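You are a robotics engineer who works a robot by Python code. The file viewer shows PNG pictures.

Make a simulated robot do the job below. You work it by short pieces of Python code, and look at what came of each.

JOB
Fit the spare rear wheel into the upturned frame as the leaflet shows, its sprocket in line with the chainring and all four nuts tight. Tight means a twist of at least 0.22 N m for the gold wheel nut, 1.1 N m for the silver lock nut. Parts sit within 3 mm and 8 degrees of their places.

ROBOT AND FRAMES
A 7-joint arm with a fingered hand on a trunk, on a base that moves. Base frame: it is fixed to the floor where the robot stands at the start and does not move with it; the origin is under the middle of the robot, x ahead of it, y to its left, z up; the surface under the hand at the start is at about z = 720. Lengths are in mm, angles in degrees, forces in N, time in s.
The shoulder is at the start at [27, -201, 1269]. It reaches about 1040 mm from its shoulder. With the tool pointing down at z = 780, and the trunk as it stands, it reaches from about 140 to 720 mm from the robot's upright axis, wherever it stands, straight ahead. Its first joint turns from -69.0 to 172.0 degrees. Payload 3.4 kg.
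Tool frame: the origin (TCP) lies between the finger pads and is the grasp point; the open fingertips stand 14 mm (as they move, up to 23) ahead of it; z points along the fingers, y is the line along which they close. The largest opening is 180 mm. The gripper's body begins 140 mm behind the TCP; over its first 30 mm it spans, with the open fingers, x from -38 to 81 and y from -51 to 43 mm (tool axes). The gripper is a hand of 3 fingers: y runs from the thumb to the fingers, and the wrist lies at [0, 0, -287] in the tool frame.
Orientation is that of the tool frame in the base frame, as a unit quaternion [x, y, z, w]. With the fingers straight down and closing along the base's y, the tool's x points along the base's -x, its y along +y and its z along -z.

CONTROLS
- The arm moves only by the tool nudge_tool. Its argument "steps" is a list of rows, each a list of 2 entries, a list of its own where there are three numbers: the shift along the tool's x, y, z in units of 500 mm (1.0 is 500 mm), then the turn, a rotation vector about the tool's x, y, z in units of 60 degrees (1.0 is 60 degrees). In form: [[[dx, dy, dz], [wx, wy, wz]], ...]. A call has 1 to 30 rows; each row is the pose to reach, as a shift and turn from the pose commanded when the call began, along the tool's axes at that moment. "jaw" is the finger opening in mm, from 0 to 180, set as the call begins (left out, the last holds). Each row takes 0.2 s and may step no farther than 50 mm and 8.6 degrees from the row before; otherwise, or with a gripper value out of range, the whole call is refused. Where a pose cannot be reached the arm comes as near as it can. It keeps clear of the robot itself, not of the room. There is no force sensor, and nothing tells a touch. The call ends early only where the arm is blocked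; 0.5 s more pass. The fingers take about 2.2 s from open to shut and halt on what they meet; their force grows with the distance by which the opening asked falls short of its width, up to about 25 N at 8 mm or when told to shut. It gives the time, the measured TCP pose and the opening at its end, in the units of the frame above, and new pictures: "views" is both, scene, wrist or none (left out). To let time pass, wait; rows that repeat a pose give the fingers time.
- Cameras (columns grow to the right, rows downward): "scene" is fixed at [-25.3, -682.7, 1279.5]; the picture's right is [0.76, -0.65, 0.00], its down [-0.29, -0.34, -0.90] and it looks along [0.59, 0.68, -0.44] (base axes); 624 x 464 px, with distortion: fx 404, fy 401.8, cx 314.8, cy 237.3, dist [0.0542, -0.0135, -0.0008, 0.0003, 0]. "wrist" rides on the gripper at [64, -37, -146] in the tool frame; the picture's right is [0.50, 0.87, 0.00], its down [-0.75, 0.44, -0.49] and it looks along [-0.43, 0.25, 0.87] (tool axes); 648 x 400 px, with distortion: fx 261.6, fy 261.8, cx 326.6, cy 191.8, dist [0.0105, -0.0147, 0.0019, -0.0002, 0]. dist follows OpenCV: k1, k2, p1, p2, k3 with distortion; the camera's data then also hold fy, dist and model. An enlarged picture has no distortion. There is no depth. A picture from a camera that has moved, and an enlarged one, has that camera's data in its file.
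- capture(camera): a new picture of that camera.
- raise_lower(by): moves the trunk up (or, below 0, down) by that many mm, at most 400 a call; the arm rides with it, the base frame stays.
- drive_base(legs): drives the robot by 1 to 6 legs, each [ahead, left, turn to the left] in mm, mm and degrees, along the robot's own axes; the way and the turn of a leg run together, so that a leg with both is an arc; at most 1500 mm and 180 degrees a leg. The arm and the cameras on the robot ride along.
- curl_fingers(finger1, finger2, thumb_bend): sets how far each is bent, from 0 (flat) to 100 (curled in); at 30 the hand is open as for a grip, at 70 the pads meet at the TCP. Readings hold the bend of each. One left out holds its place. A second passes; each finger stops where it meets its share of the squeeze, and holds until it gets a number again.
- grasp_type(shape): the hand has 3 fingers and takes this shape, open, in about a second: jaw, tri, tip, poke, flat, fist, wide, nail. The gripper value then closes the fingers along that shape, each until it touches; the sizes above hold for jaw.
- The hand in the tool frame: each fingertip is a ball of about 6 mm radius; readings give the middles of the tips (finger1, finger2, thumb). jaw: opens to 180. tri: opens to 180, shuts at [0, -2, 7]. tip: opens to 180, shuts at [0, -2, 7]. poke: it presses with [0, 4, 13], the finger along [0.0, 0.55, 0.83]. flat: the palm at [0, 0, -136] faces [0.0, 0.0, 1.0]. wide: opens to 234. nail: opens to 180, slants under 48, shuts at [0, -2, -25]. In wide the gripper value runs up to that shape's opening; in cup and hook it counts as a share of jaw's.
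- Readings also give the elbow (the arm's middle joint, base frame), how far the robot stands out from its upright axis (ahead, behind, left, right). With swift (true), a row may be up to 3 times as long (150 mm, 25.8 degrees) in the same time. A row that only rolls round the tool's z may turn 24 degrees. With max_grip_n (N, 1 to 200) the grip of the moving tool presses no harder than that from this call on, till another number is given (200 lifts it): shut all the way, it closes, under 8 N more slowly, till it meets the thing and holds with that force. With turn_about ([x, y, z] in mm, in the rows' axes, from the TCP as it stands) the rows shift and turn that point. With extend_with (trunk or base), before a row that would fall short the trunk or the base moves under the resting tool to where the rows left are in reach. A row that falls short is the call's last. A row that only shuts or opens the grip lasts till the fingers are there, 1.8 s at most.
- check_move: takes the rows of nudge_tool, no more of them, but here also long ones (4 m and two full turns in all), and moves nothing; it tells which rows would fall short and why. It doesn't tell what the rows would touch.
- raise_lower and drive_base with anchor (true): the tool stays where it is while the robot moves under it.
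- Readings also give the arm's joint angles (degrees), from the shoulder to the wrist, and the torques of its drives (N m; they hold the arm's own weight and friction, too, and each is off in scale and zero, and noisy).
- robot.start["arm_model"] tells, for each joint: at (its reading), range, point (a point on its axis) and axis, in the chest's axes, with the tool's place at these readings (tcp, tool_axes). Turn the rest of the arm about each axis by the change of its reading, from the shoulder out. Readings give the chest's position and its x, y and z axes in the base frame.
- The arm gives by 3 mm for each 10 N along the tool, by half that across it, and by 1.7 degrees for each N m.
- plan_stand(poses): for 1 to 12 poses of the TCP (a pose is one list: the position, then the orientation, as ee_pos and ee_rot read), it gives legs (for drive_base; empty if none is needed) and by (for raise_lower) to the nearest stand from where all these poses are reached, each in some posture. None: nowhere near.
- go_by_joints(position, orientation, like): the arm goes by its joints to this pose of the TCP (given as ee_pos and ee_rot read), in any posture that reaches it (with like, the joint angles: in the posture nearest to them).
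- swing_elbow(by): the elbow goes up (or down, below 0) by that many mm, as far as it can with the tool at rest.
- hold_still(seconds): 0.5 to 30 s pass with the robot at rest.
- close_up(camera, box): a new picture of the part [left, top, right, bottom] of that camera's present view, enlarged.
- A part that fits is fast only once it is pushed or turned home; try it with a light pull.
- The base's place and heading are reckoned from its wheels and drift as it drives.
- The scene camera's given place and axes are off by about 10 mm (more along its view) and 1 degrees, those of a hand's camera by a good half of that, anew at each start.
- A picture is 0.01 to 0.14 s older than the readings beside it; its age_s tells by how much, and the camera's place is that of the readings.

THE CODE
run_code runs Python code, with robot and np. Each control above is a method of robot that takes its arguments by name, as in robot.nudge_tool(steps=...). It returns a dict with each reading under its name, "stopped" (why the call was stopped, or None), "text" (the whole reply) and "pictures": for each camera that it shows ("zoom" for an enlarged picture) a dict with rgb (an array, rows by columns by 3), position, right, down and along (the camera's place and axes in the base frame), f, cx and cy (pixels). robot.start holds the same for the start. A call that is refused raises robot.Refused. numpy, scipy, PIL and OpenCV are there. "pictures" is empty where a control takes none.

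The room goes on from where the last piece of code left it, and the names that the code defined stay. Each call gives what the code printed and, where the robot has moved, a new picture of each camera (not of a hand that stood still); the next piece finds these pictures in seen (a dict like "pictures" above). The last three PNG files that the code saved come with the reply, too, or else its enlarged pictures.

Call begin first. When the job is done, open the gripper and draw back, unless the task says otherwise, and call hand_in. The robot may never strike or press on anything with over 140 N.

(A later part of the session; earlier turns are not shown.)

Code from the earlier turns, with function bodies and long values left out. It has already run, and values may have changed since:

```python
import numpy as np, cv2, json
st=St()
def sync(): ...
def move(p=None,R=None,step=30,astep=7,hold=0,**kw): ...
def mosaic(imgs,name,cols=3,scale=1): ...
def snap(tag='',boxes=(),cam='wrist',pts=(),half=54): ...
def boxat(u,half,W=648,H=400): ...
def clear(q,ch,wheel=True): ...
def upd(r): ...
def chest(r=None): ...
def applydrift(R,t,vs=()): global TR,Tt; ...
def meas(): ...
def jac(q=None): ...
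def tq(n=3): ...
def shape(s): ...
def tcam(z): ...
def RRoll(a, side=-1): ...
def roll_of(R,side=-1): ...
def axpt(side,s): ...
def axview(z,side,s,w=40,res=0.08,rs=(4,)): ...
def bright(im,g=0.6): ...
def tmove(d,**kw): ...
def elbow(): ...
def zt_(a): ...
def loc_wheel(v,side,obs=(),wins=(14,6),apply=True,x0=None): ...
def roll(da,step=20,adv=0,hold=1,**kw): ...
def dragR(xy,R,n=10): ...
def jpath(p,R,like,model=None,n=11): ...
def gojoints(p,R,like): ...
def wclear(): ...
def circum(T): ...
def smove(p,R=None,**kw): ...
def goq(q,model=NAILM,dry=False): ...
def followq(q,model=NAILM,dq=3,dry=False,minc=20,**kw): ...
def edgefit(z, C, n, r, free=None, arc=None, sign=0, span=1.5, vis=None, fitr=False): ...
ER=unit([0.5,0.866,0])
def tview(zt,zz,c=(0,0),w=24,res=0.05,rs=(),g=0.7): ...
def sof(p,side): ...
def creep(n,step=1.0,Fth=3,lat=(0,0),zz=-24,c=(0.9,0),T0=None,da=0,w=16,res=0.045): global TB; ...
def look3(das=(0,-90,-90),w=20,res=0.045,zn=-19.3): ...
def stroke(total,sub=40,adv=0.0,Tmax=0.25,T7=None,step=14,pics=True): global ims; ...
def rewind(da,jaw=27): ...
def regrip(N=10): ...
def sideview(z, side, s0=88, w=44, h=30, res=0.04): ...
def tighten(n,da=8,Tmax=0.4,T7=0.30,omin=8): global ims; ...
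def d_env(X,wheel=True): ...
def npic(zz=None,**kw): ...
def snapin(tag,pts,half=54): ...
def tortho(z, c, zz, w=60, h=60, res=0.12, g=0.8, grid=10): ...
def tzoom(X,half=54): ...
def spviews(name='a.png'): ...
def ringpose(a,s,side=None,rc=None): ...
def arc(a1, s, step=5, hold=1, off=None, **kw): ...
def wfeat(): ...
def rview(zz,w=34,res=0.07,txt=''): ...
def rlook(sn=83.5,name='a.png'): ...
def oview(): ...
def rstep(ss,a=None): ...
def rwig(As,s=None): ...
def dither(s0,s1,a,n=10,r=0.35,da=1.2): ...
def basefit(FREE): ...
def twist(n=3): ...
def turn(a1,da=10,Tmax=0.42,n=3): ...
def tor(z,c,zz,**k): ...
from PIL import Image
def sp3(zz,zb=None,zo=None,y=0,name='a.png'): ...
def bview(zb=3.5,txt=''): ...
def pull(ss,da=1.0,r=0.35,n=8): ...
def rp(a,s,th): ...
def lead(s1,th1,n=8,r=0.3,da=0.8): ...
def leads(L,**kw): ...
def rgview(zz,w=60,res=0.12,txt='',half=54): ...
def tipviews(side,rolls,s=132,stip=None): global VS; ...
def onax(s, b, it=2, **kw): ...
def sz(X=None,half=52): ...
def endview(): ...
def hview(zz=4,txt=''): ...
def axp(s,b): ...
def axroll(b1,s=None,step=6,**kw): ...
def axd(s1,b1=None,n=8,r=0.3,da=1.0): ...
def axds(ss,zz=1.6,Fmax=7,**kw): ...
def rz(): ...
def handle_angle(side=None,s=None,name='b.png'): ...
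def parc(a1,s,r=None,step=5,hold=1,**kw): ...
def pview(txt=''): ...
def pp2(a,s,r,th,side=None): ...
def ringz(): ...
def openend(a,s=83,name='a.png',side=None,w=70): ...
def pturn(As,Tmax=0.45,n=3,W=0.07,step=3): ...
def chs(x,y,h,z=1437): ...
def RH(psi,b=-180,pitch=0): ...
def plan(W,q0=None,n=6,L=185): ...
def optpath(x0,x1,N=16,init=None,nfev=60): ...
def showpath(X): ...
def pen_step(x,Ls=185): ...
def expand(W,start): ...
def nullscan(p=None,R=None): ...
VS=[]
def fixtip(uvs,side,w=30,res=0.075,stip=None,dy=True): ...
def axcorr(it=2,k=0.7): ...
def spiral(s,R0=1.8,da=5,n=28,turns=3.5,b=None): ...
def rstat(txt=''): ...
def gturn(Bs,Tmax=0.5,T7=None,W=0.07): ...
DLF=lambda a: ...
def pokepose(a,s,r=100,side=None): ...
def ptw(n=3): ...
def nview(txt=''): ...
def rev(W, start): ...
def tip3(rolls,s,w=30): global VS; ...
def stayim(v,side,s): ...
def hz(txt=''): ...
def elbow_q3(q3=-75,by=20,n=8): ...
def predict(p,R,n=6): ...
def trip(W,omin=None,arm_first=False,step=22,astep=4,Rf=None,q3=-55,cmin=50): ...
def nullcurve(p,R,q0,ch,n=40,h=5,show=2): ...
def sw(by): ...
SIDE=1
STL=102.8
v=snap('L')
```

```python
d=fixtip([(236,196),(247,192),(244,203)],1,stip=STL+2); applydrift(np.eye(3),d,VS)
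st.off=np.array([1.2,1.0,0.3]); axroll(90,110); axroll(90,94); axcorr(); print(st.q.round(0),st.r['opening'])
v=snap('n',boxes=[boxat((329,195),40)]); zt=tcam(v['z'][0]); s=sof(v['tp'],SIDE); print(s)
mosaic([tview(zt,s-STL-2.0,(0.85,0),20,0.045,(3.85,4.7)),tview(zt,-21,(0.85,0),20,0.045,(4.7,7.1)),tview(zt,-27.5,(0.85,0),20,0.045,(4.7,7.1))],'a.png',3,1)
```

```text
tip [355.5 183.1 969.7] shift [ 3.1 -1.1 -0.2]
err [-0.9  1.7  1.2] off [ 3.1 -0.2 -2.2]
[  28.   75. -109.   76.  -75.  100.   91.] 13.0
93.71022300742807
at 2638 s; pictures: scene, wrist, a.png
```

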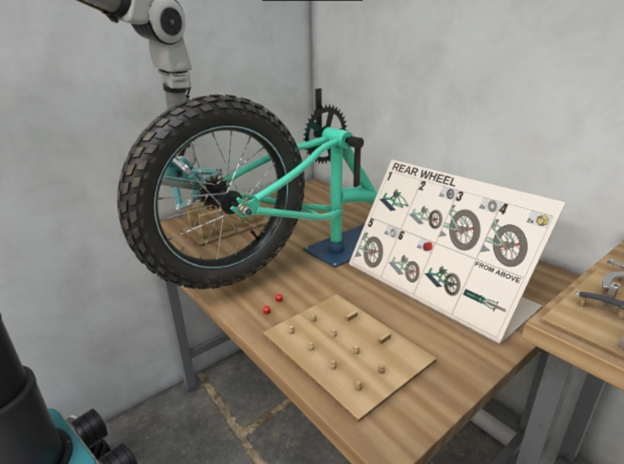

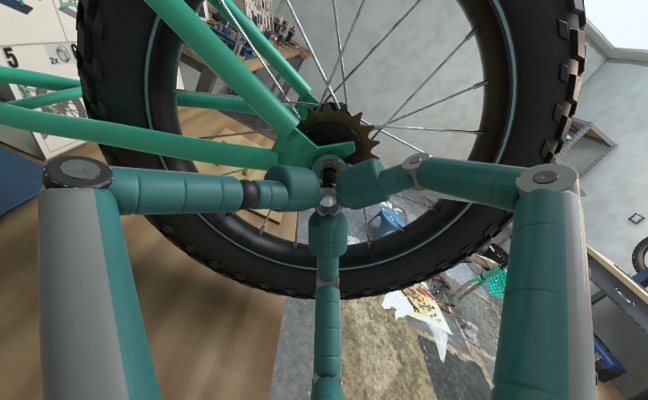

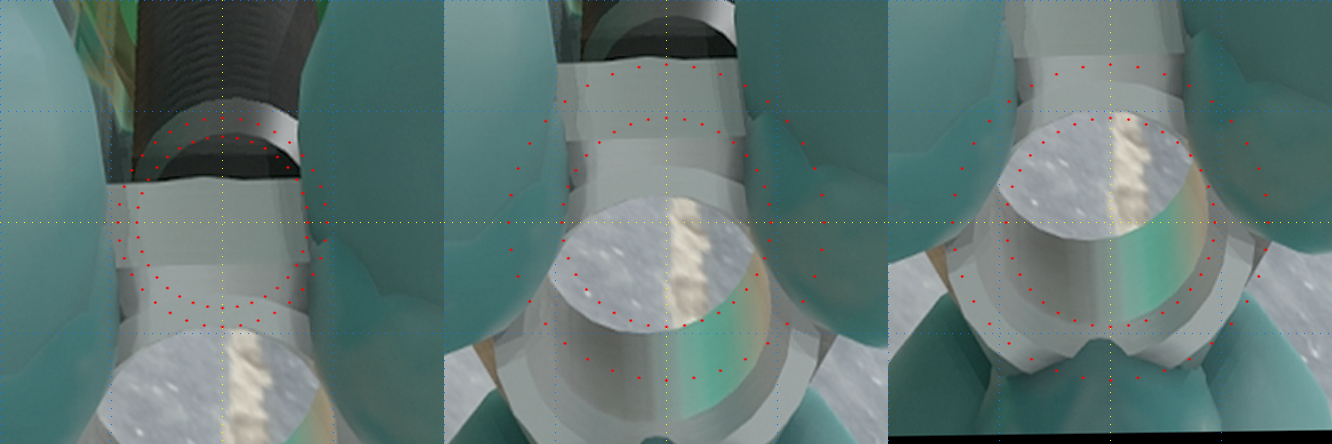

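```python
tmove(ER*0.8+np.array([0,0,7.5]),step=4,hold=1,verbose=False)
creep(8,1.3,3.5,zz=-27.5)
```

```text
[(84.1, 85.0, 0.6), (83.3, 83.7, 0.4), (82.1, 82.4, 0.2), (82.1, 81.1, -0.2), (78.1, 79.8, 0.4), (77.2, 78.5, 1.3), (77.1, 77.2, 0.9), (75.9, 75.9, 1.3)]
at 2645 s; pictures: scene, wrist, a.png
```

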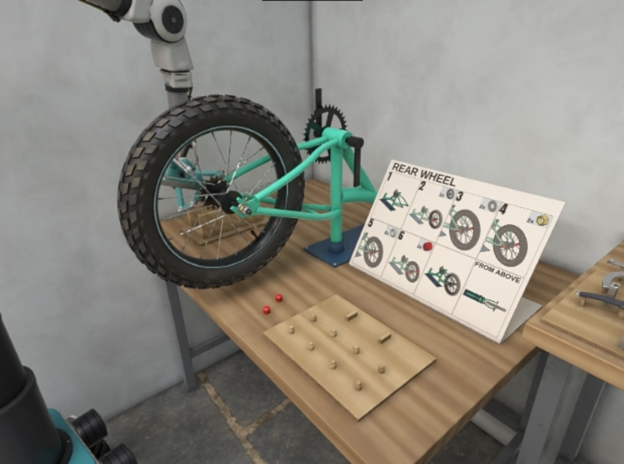

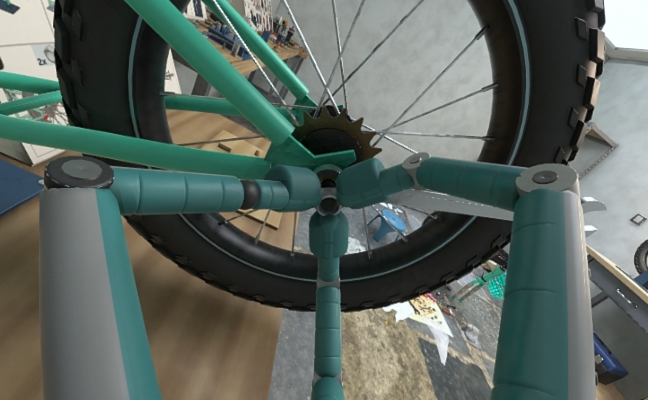

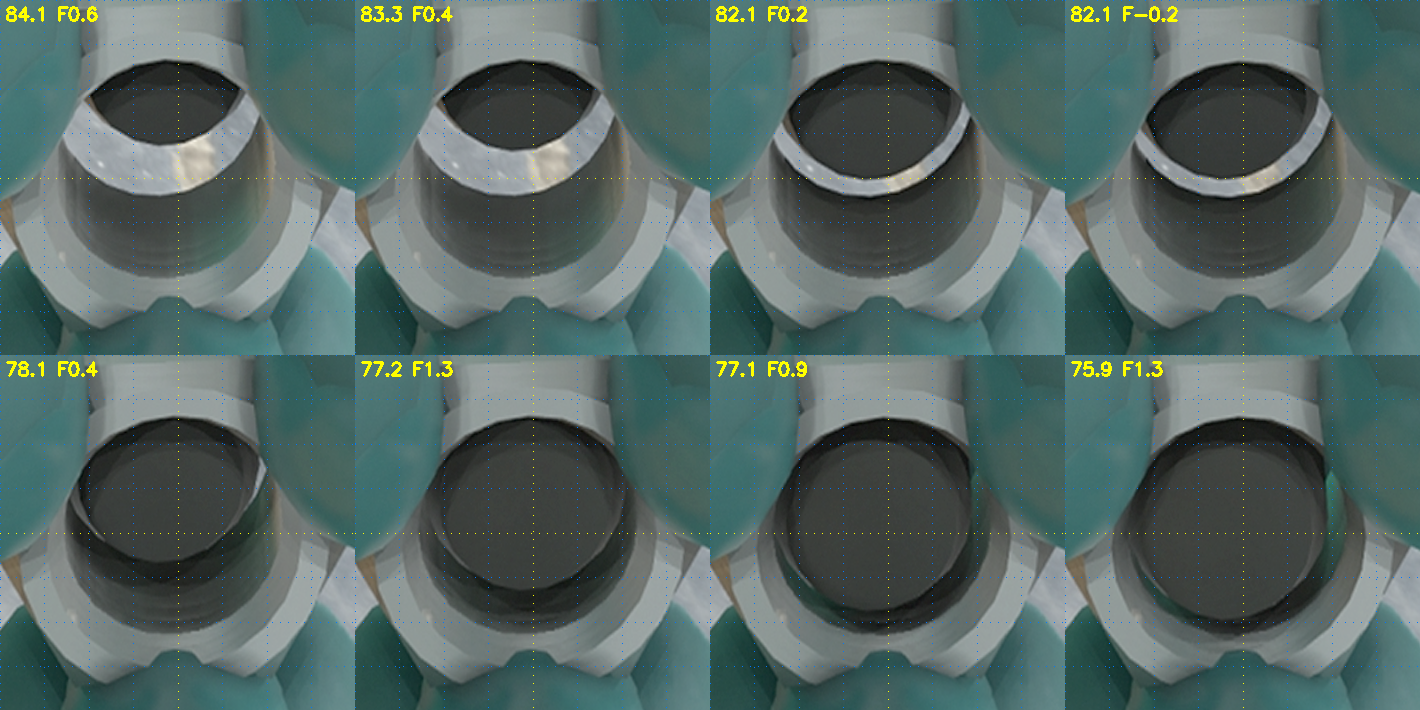

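```python
creep(10,1.3,4.0,zz=-27.5,T0=1,w=22,res=0.06)
```

```text
[(75.6, 74.6, 1.1), (72.5, 73.3, 1.5), (72.8, 72.0, 1.5), (70.8, 70.7, 2.2), (70.7, 69.4, 2.5), (67.6, 68.1, 1.7), (66.5, 66.8, 1.6), (66.1, 65.5, 3.9), (65.0, 64.2, 4.6)]
at 2650 s; pictures: scene, wrist, a.png
```

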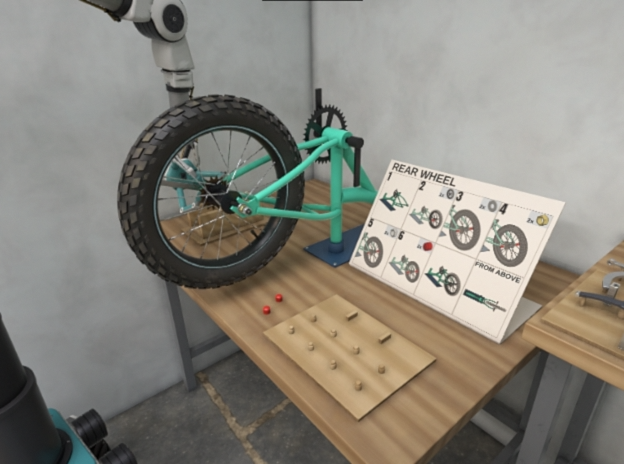

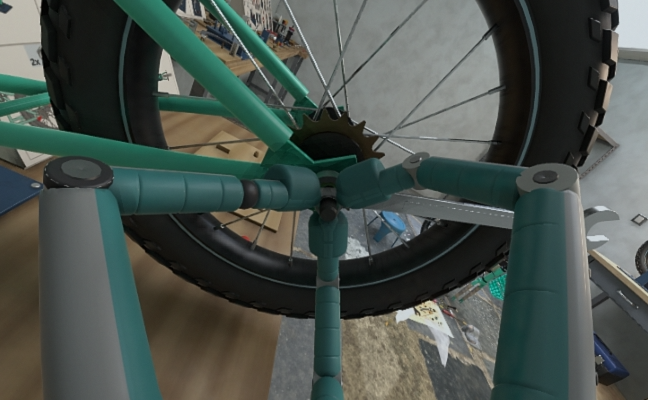

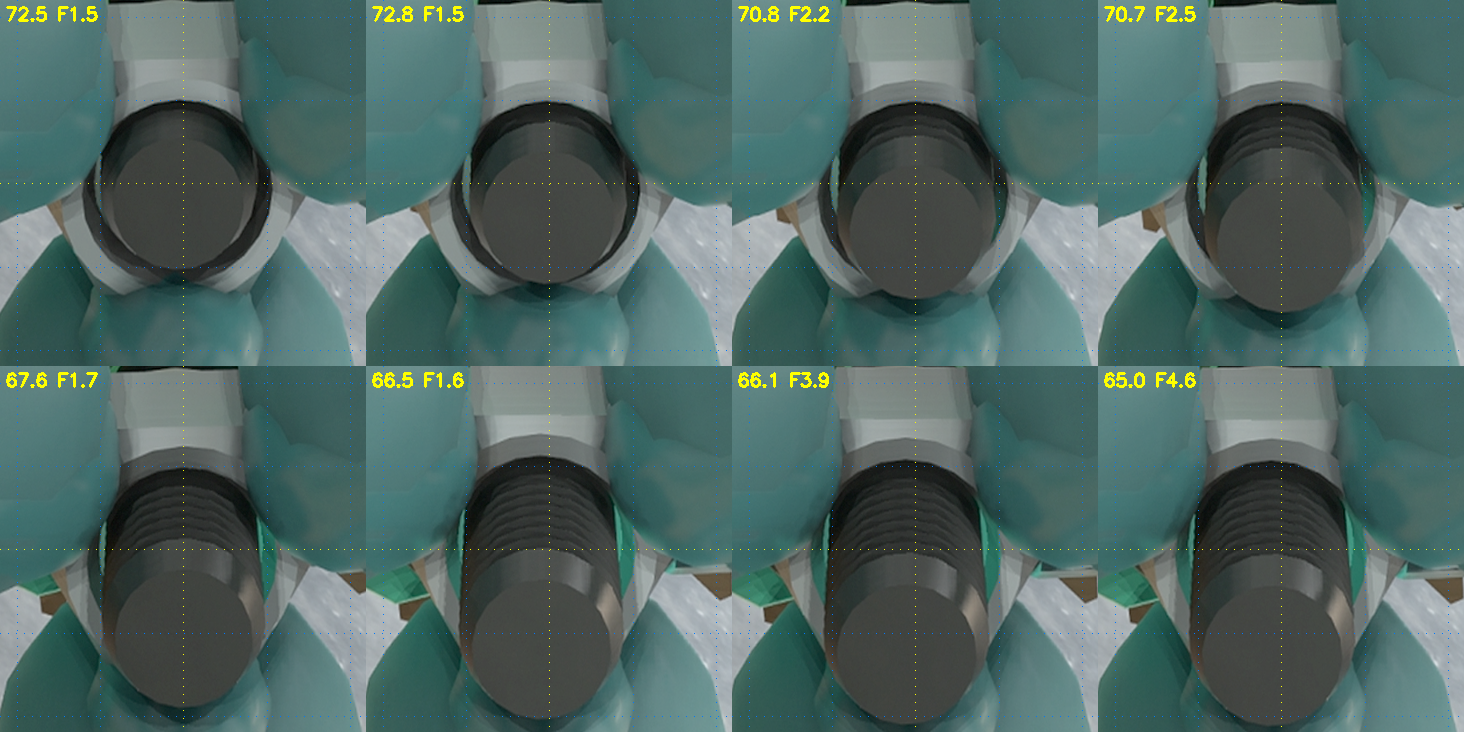

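```python
tmove([0,0,-0.8],hold=1,verbose=False); tighten(2,da=6,Tmax=0.2); roll(-12,step=4,hold=1,verbose=False)
move(jaw=34,max_grip_n=200,hold=5,verbose=False)
st.s,st.b=sof(st.cp,SIDE),roll_of(st.cR,1); print(st.s,st.b); st.off=np.array([1.8,0.5,-0.3])
axroll(st.b,122); shape('jaw'); move(jaw=50,hold=3,verbose=False); axroll(66,118)
v=snap('n',pts=[axpt(SIDE,90)],half=36)
Image.fromarray(sideview(v['zc'][0],SIDE,88)).save('b.png')
Image.fromarray(bright(axview(v['zc'][0],SIDE,95,w=40,res=0.05,rs=(8.66,)),0.6)).save('c.png')
```

```text
q7 s F T werr open [(98, 64.8, 4.3, 0.09, -0.3, 13.4), (104, 64.7, 4.1, 0.14, -0.3, 13.3)]
[[11.1, 5.0, -25.9], [-9.6, 7.0, -26.8], [-0.1, -12.5, -26.2]]
65.04670729710881 90.0
at 2665 s; pictures: scene, wrist, a.png, b.png, c.png
```

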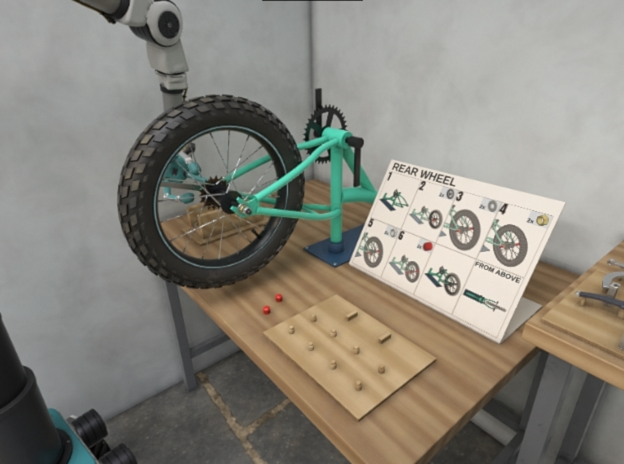

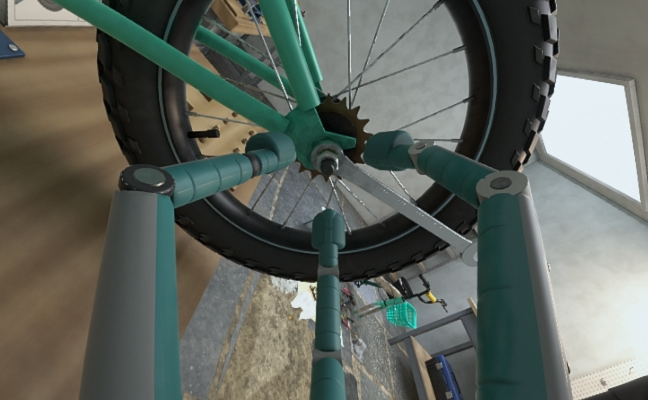

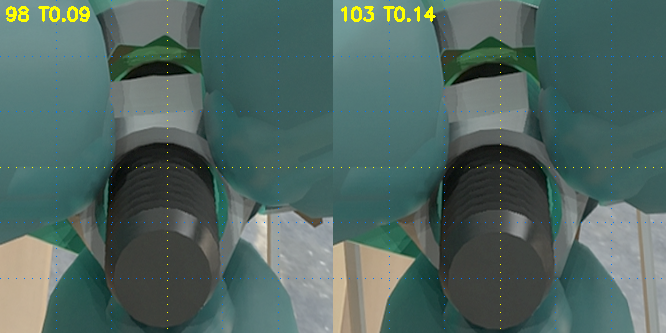

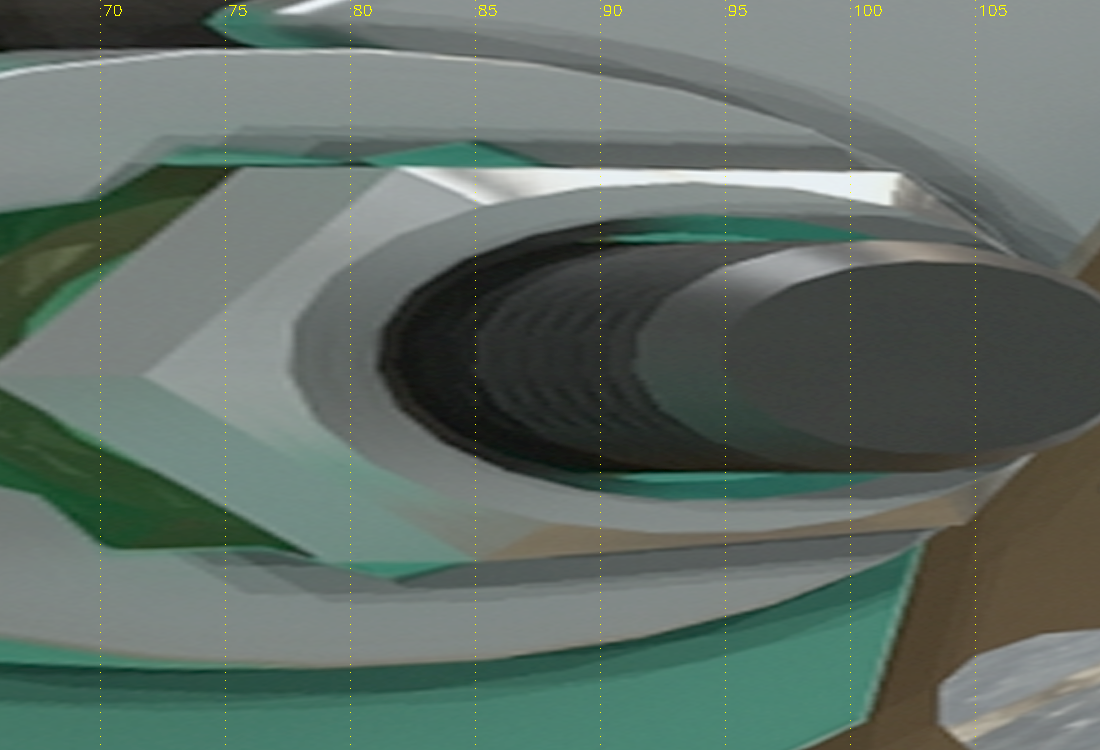

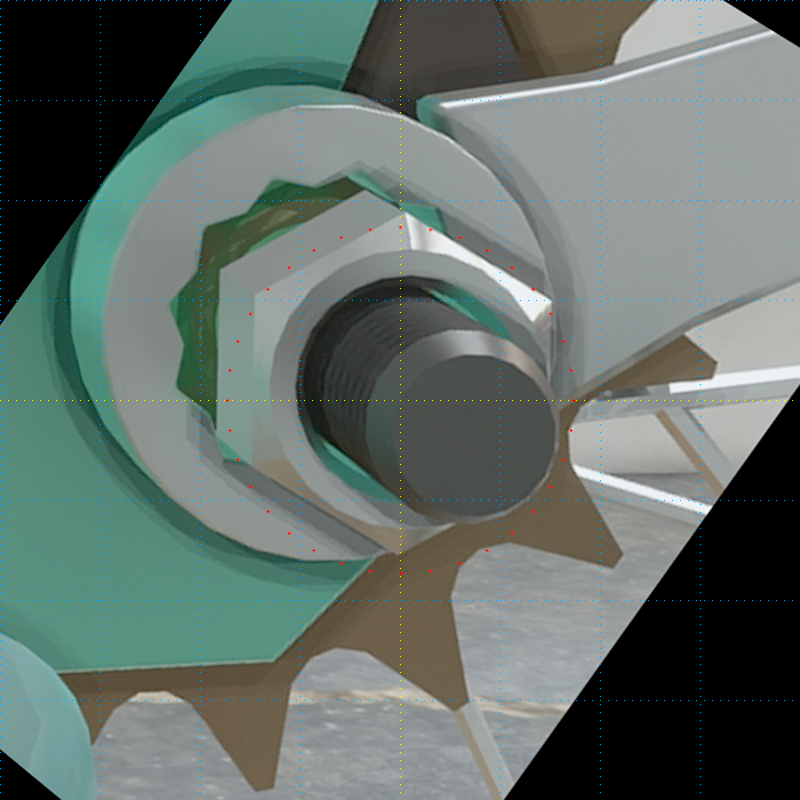

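```python
RC=np.zeros(3); axroll(66,98); axcorr(); axroll(66,86.3); axcorr(1); s=sof(meas()[0],SIDE); a=rgview(s-84,40,0.08,'s%.1f'%s,40)
move(jaw=0,max_grip_n=10,hold=6,verbose=False); print(st.r['fingertips'],st.r['opening']); TB=tq(3)
s=sof(meas()[0],SIDE); mosaic([a,rgview(s-84,40,0.08,'shut %.1f'%s,40)],'b.png',2,1)
```

```text
err [-0.7 -0.1  0.6] off [ 2.7 -0.2 -1.1]
err [-1.9  0.6  0.7] off [ 4.1 -0.7 -1.6]
[[13.5, 7.7, 7.8], [-15.8, 9.6, 6.7], [0.1, -15.8, 6.1]] 22.2
at 2674 s; pictures: scene, wrist, b.png
```

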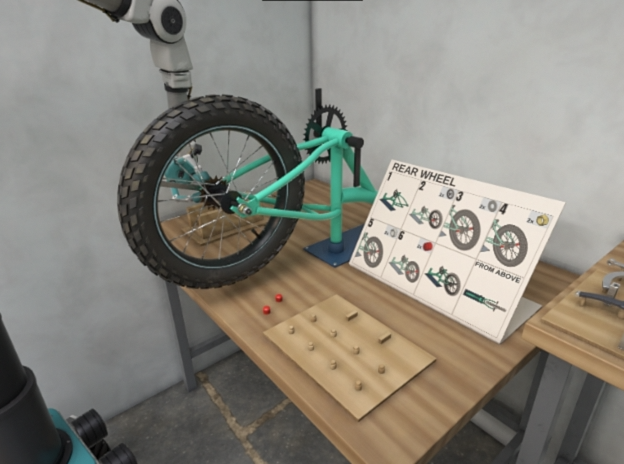

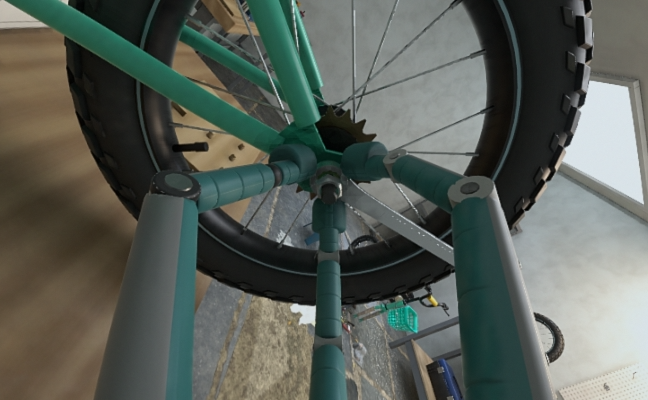

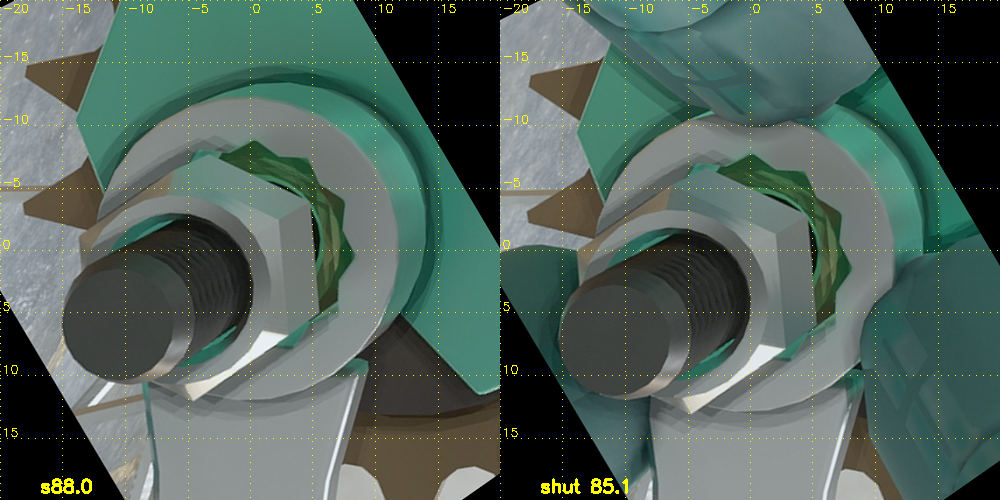

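```python
st.off=np.array([2.2,0.2,-0.6])
axds([(87,58),(89,57),(91,57),(93,57)],n=10,da=2.5,r=0.6,Fmax=7)
```

```text
86.3 F -1.8 [ 0.8 -0.  -0.1] [[13.2, 8.0, 6.8], [-13.7, 6.9, 6.2], [-0.4, -15.3, 7.1]] 21.1 [-2.8 -0.9  1.3]
87.9 F 0.2 [ 0.9  0.2 -0.1] [[12.6, 6.4, 6.7], [-13.2, 8.9, 7.5], [0.0, -15.7, 5.9]] 22.2 [-2.2 -1.3  0.9]
90.0 F 2.0 [ 0.1  0.4 -0.1] [[11.6, 6.8, 6.4], [-15.1, 8.6, 6.2], [0.0, -15.7, 5.9]] 22.7 [-3.1 -1.2  1.6]
92.1 F 1.5 [ 0.1  0.5 -0.1] [[13.0, 7.5, 7.6], [-13.5, 9.0, 6.9], [0.1, -15.3, 6.2]] 21.9 [-2.3 -1.1  2. ]
at 2685 s; pictures: scene, wrist, a.png
```

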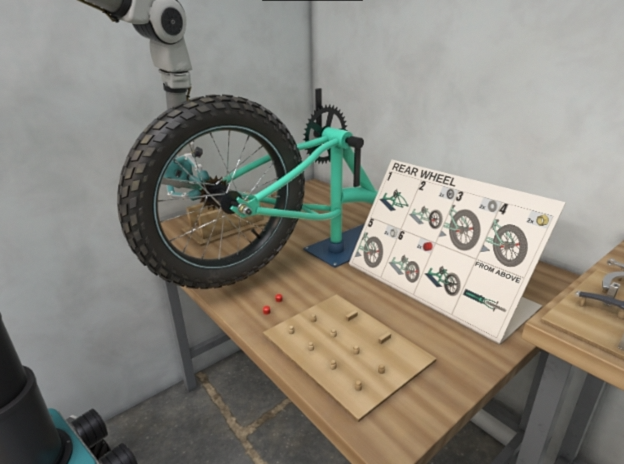

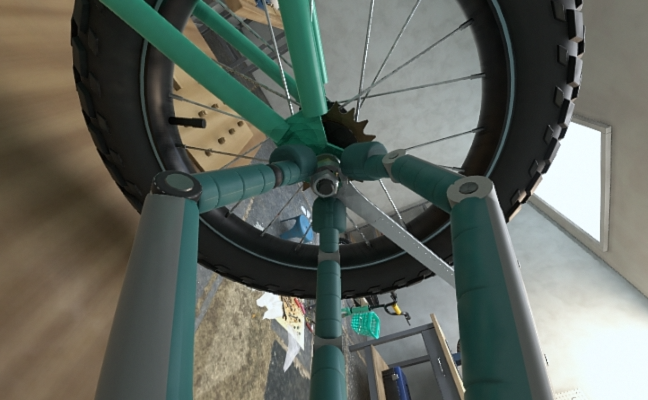

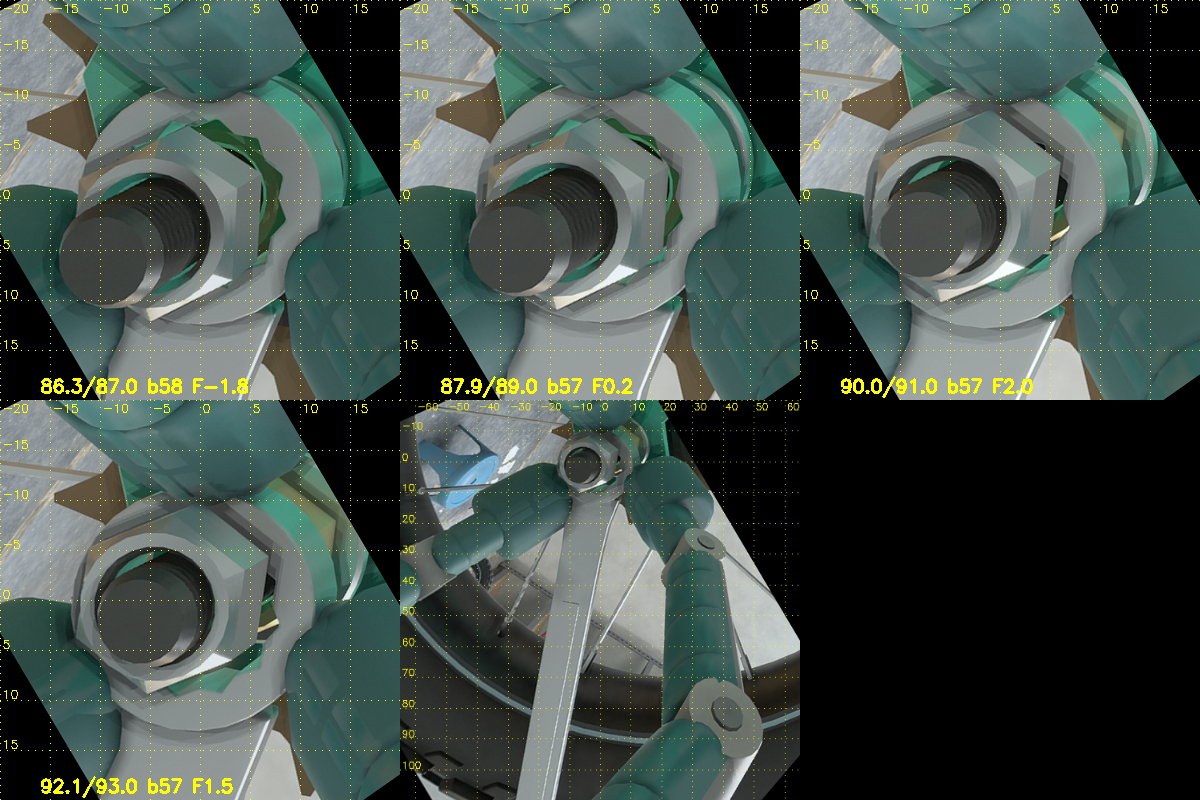

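```python
def rbig(txt='',zz=1.6): return rgview(zz,36,0.055,txt,36)
axd(92.6,47,n=10,r=0.4,da=1.5); A=[rbig('b47')]; print(sof(meas()[0],SIDE),st.r['fingertips'])
mosaic(A+[cv2.resize(hview(),(654,654))],'a.png',2,1)
```

```text
91.27793589073225 [[13.0, 7.5, 7.6], [-14.9, 9.6, 7.1], [0.1, -15.3, 6.2]]
at 2687 s; pictures: scene, wrist, a.png
```

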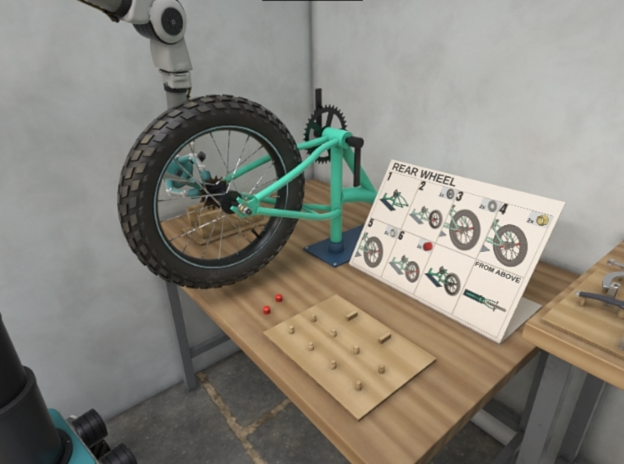

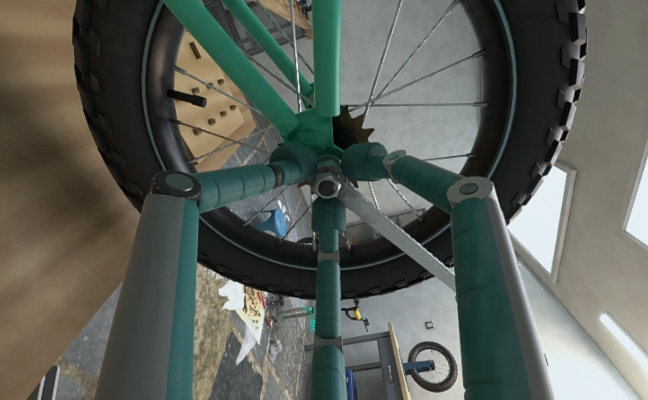

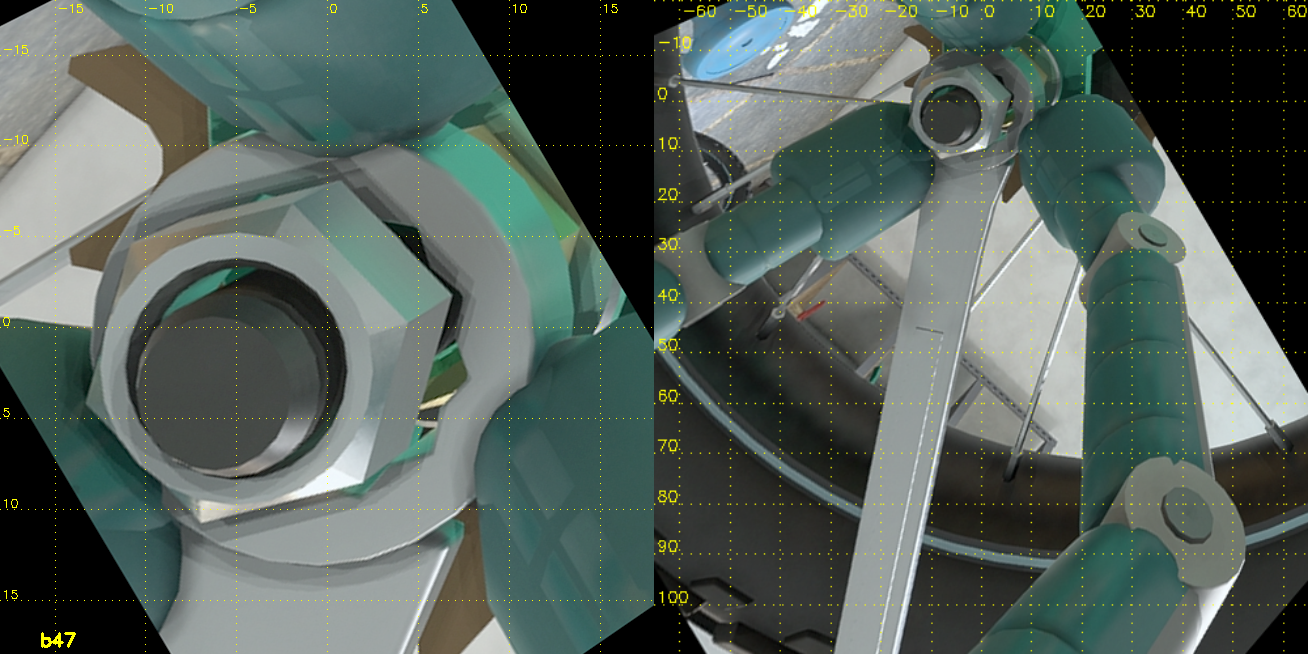

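```python
st.off=st.off+np.array([2.2,0,0]); axd(93.2,47,n=8,r=0.3,da=1); A=[rbig('s%.1f'%sof(meas()[0],SIDE))]
axd(94.4,47,n=8,r=0.3,da=1); A.append(rbig('s%.1f'%sof(meas()[0],SIDE)))
mosaic(A,'a.png',2,1)
```

```text
at 2692 s; pictures: scene, wrist, a.png
```

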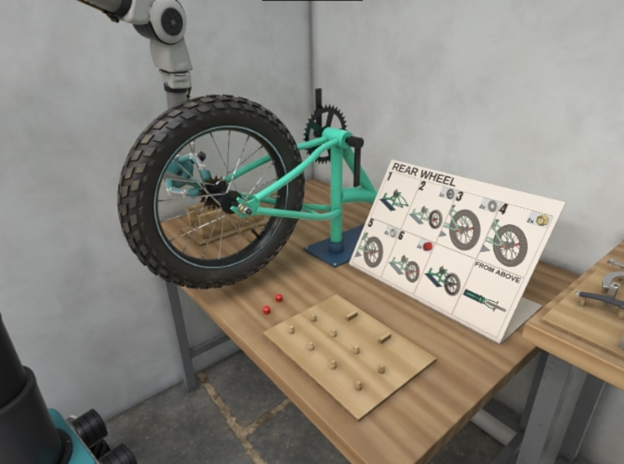

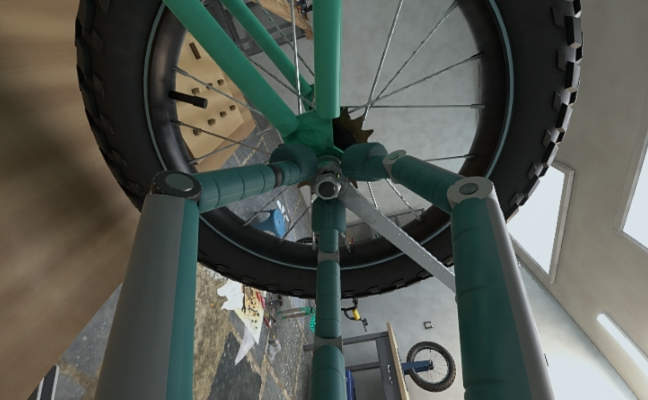

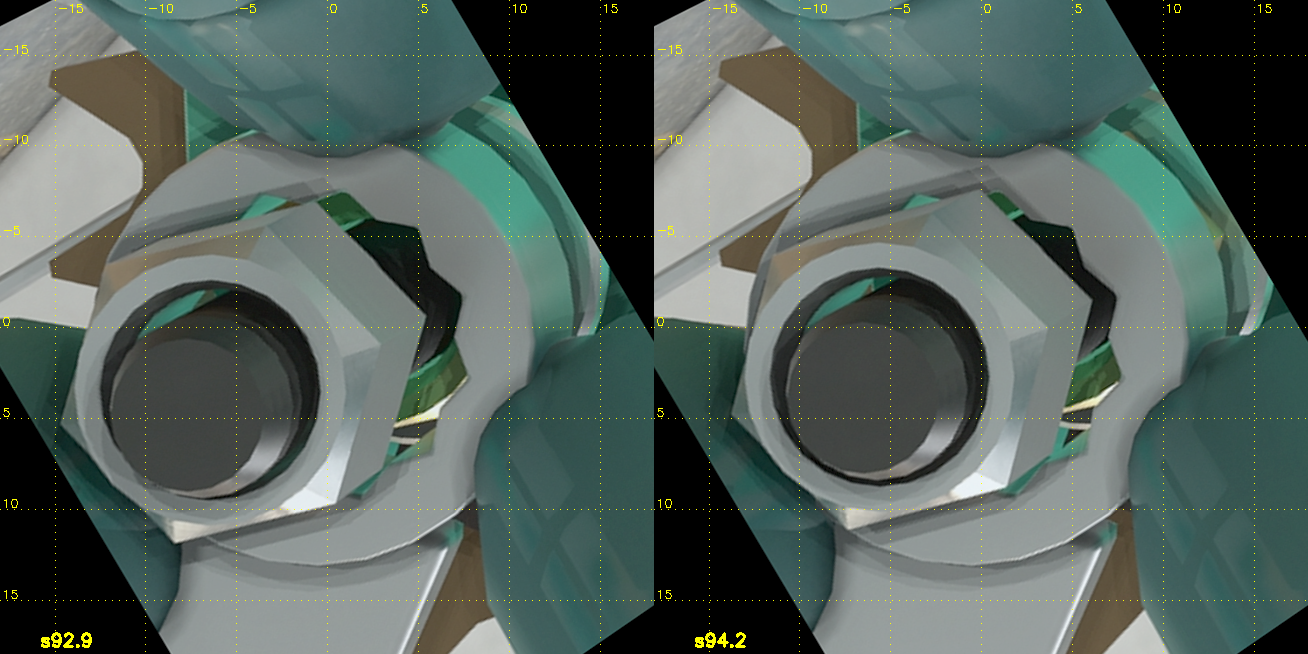

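```python
st.off=st.off+st.cR@np.array([-0.5,-0.5,0]); TB=tq(1)
axd(91.5,47,n=6,r=0.5,da=1.5); axd(90.0,48,n=10,r=0.7,da=2.5)
a=rbig('s%.1f'%sof(meas()[0],SIDE)); g=jac()[:3].T@st.cR[:,2]; print('F',g[:6]@(np.array(st.r['joint torques'])-TB)[:6]/(g[:6]@g[:6]))
b=cv2.resize(sz(axpt(1,90),20)[:,80:544],(654,654))
mosaic([a,b],'a.png',2,1)
```

```text
F 2.1659213543845186
at 2696 s; pictures: scene, wrist, a.png
```

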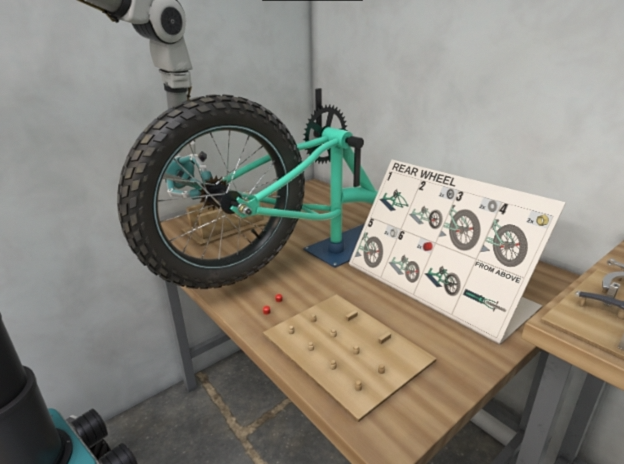

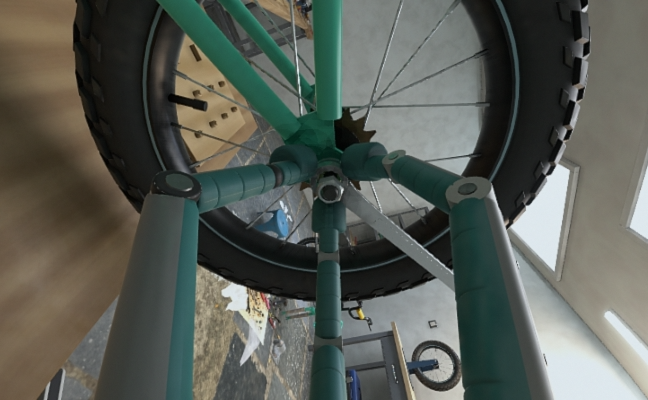

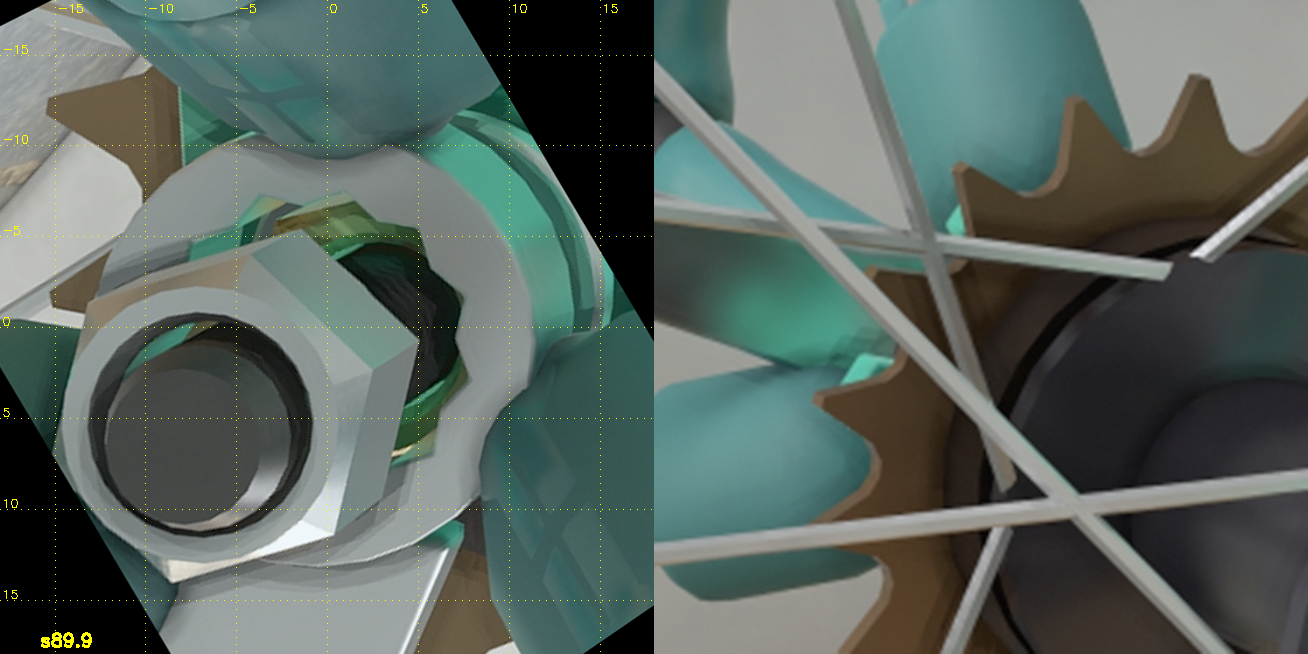

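```python
st.off=st.off+st.cR@np.array([0.5,0.3,0])
def Fnow():
    g=jac()[:3].T@st.cR[:,2]; return g[:6]@(tq(1)-TB)[:6]/(g[:6]@g[:6])
spiral(89.3,R0=1.0,da=4,n=14,turns=2); print(Fnow()); axd(87.3,48,n=8,r=0.5,da=2)
A=[rbig('s%.1f F%.1f'%(sof(meas()[0],SIDE),Fnow()))]
mosaic(A+[cv2.resize(hview(),(654,654))],'a.png',2,1)
```

```text
0.9473158440829785
at 2702 s; pictures: scene, wrist, a.png
```

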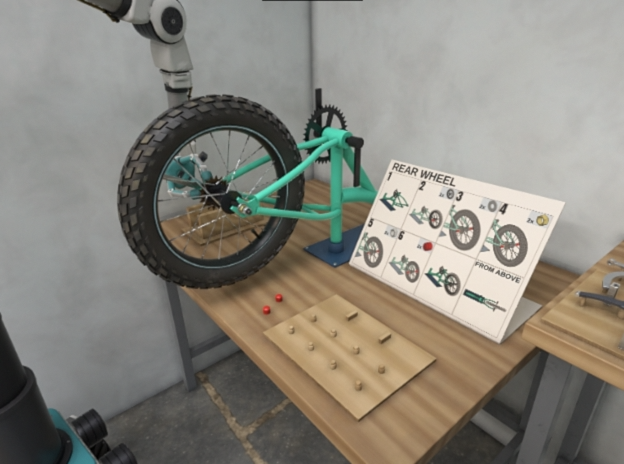

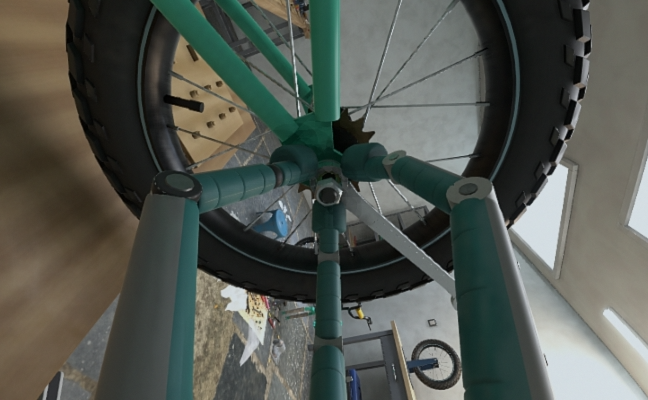

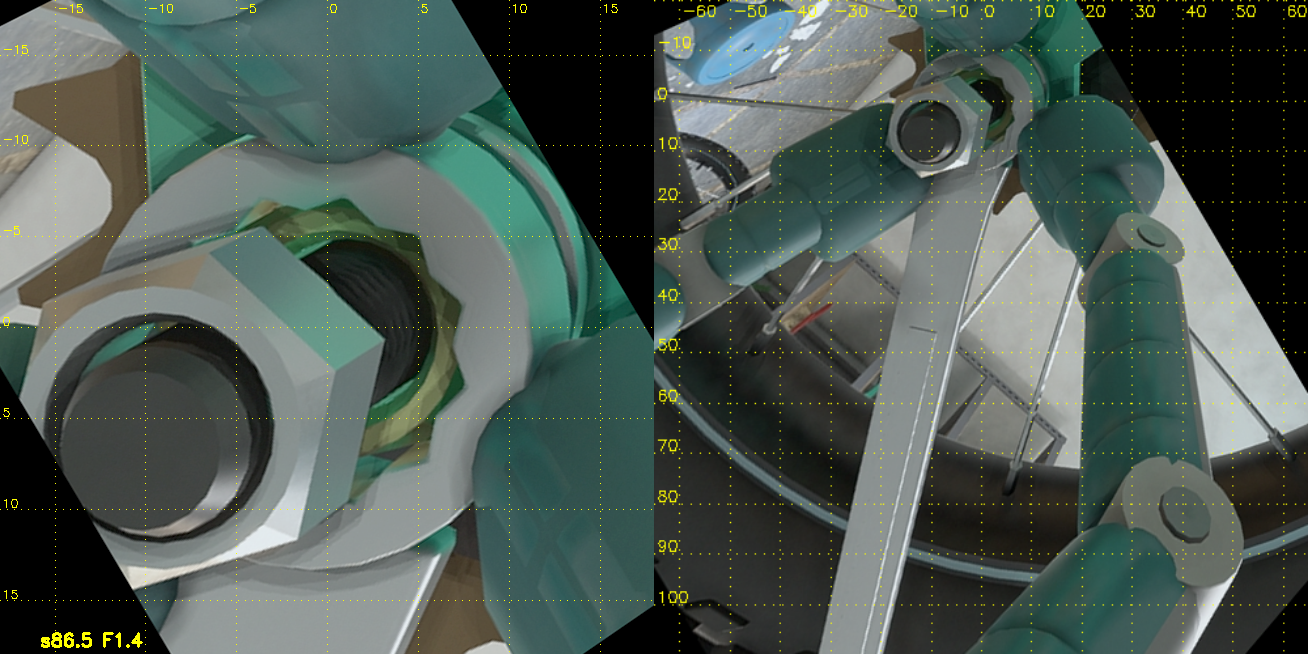

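```python
axd(90.0,50,n=10,r=0.4,da=1.5); A=[rbig('s%.1f F%.1f'%(sof(meas()[0],SIDE),Fnow()))]
axroll(55,90.0,step=2)
move(jaw=27,max_grip_n=200,hold=3,verbose=False); move(jaw=40,hold=3,verbose=False); s=sof(meas()[0],SIDE); A.append(rbig('open s%.1f'%s))
mosaic(A,'a.png',2,1)
axroll(90,112,step=8)
v=snap('n',pts=[axpt(SIDE,90)],half=36)
Image.fromarray(sideview(v['zc'][0],SIDE,88,w=60,h=30,res=0.05)).save('b.png')
Image.fromarray(bright(axview(v['zc'][0],SIDE,100,w=40,res=0.05,rs=(8.66,)),0.6)).save('c.png')
```

```text
at 2712 s; pictures: scene, wrist, a.png, b.png, c.png
```

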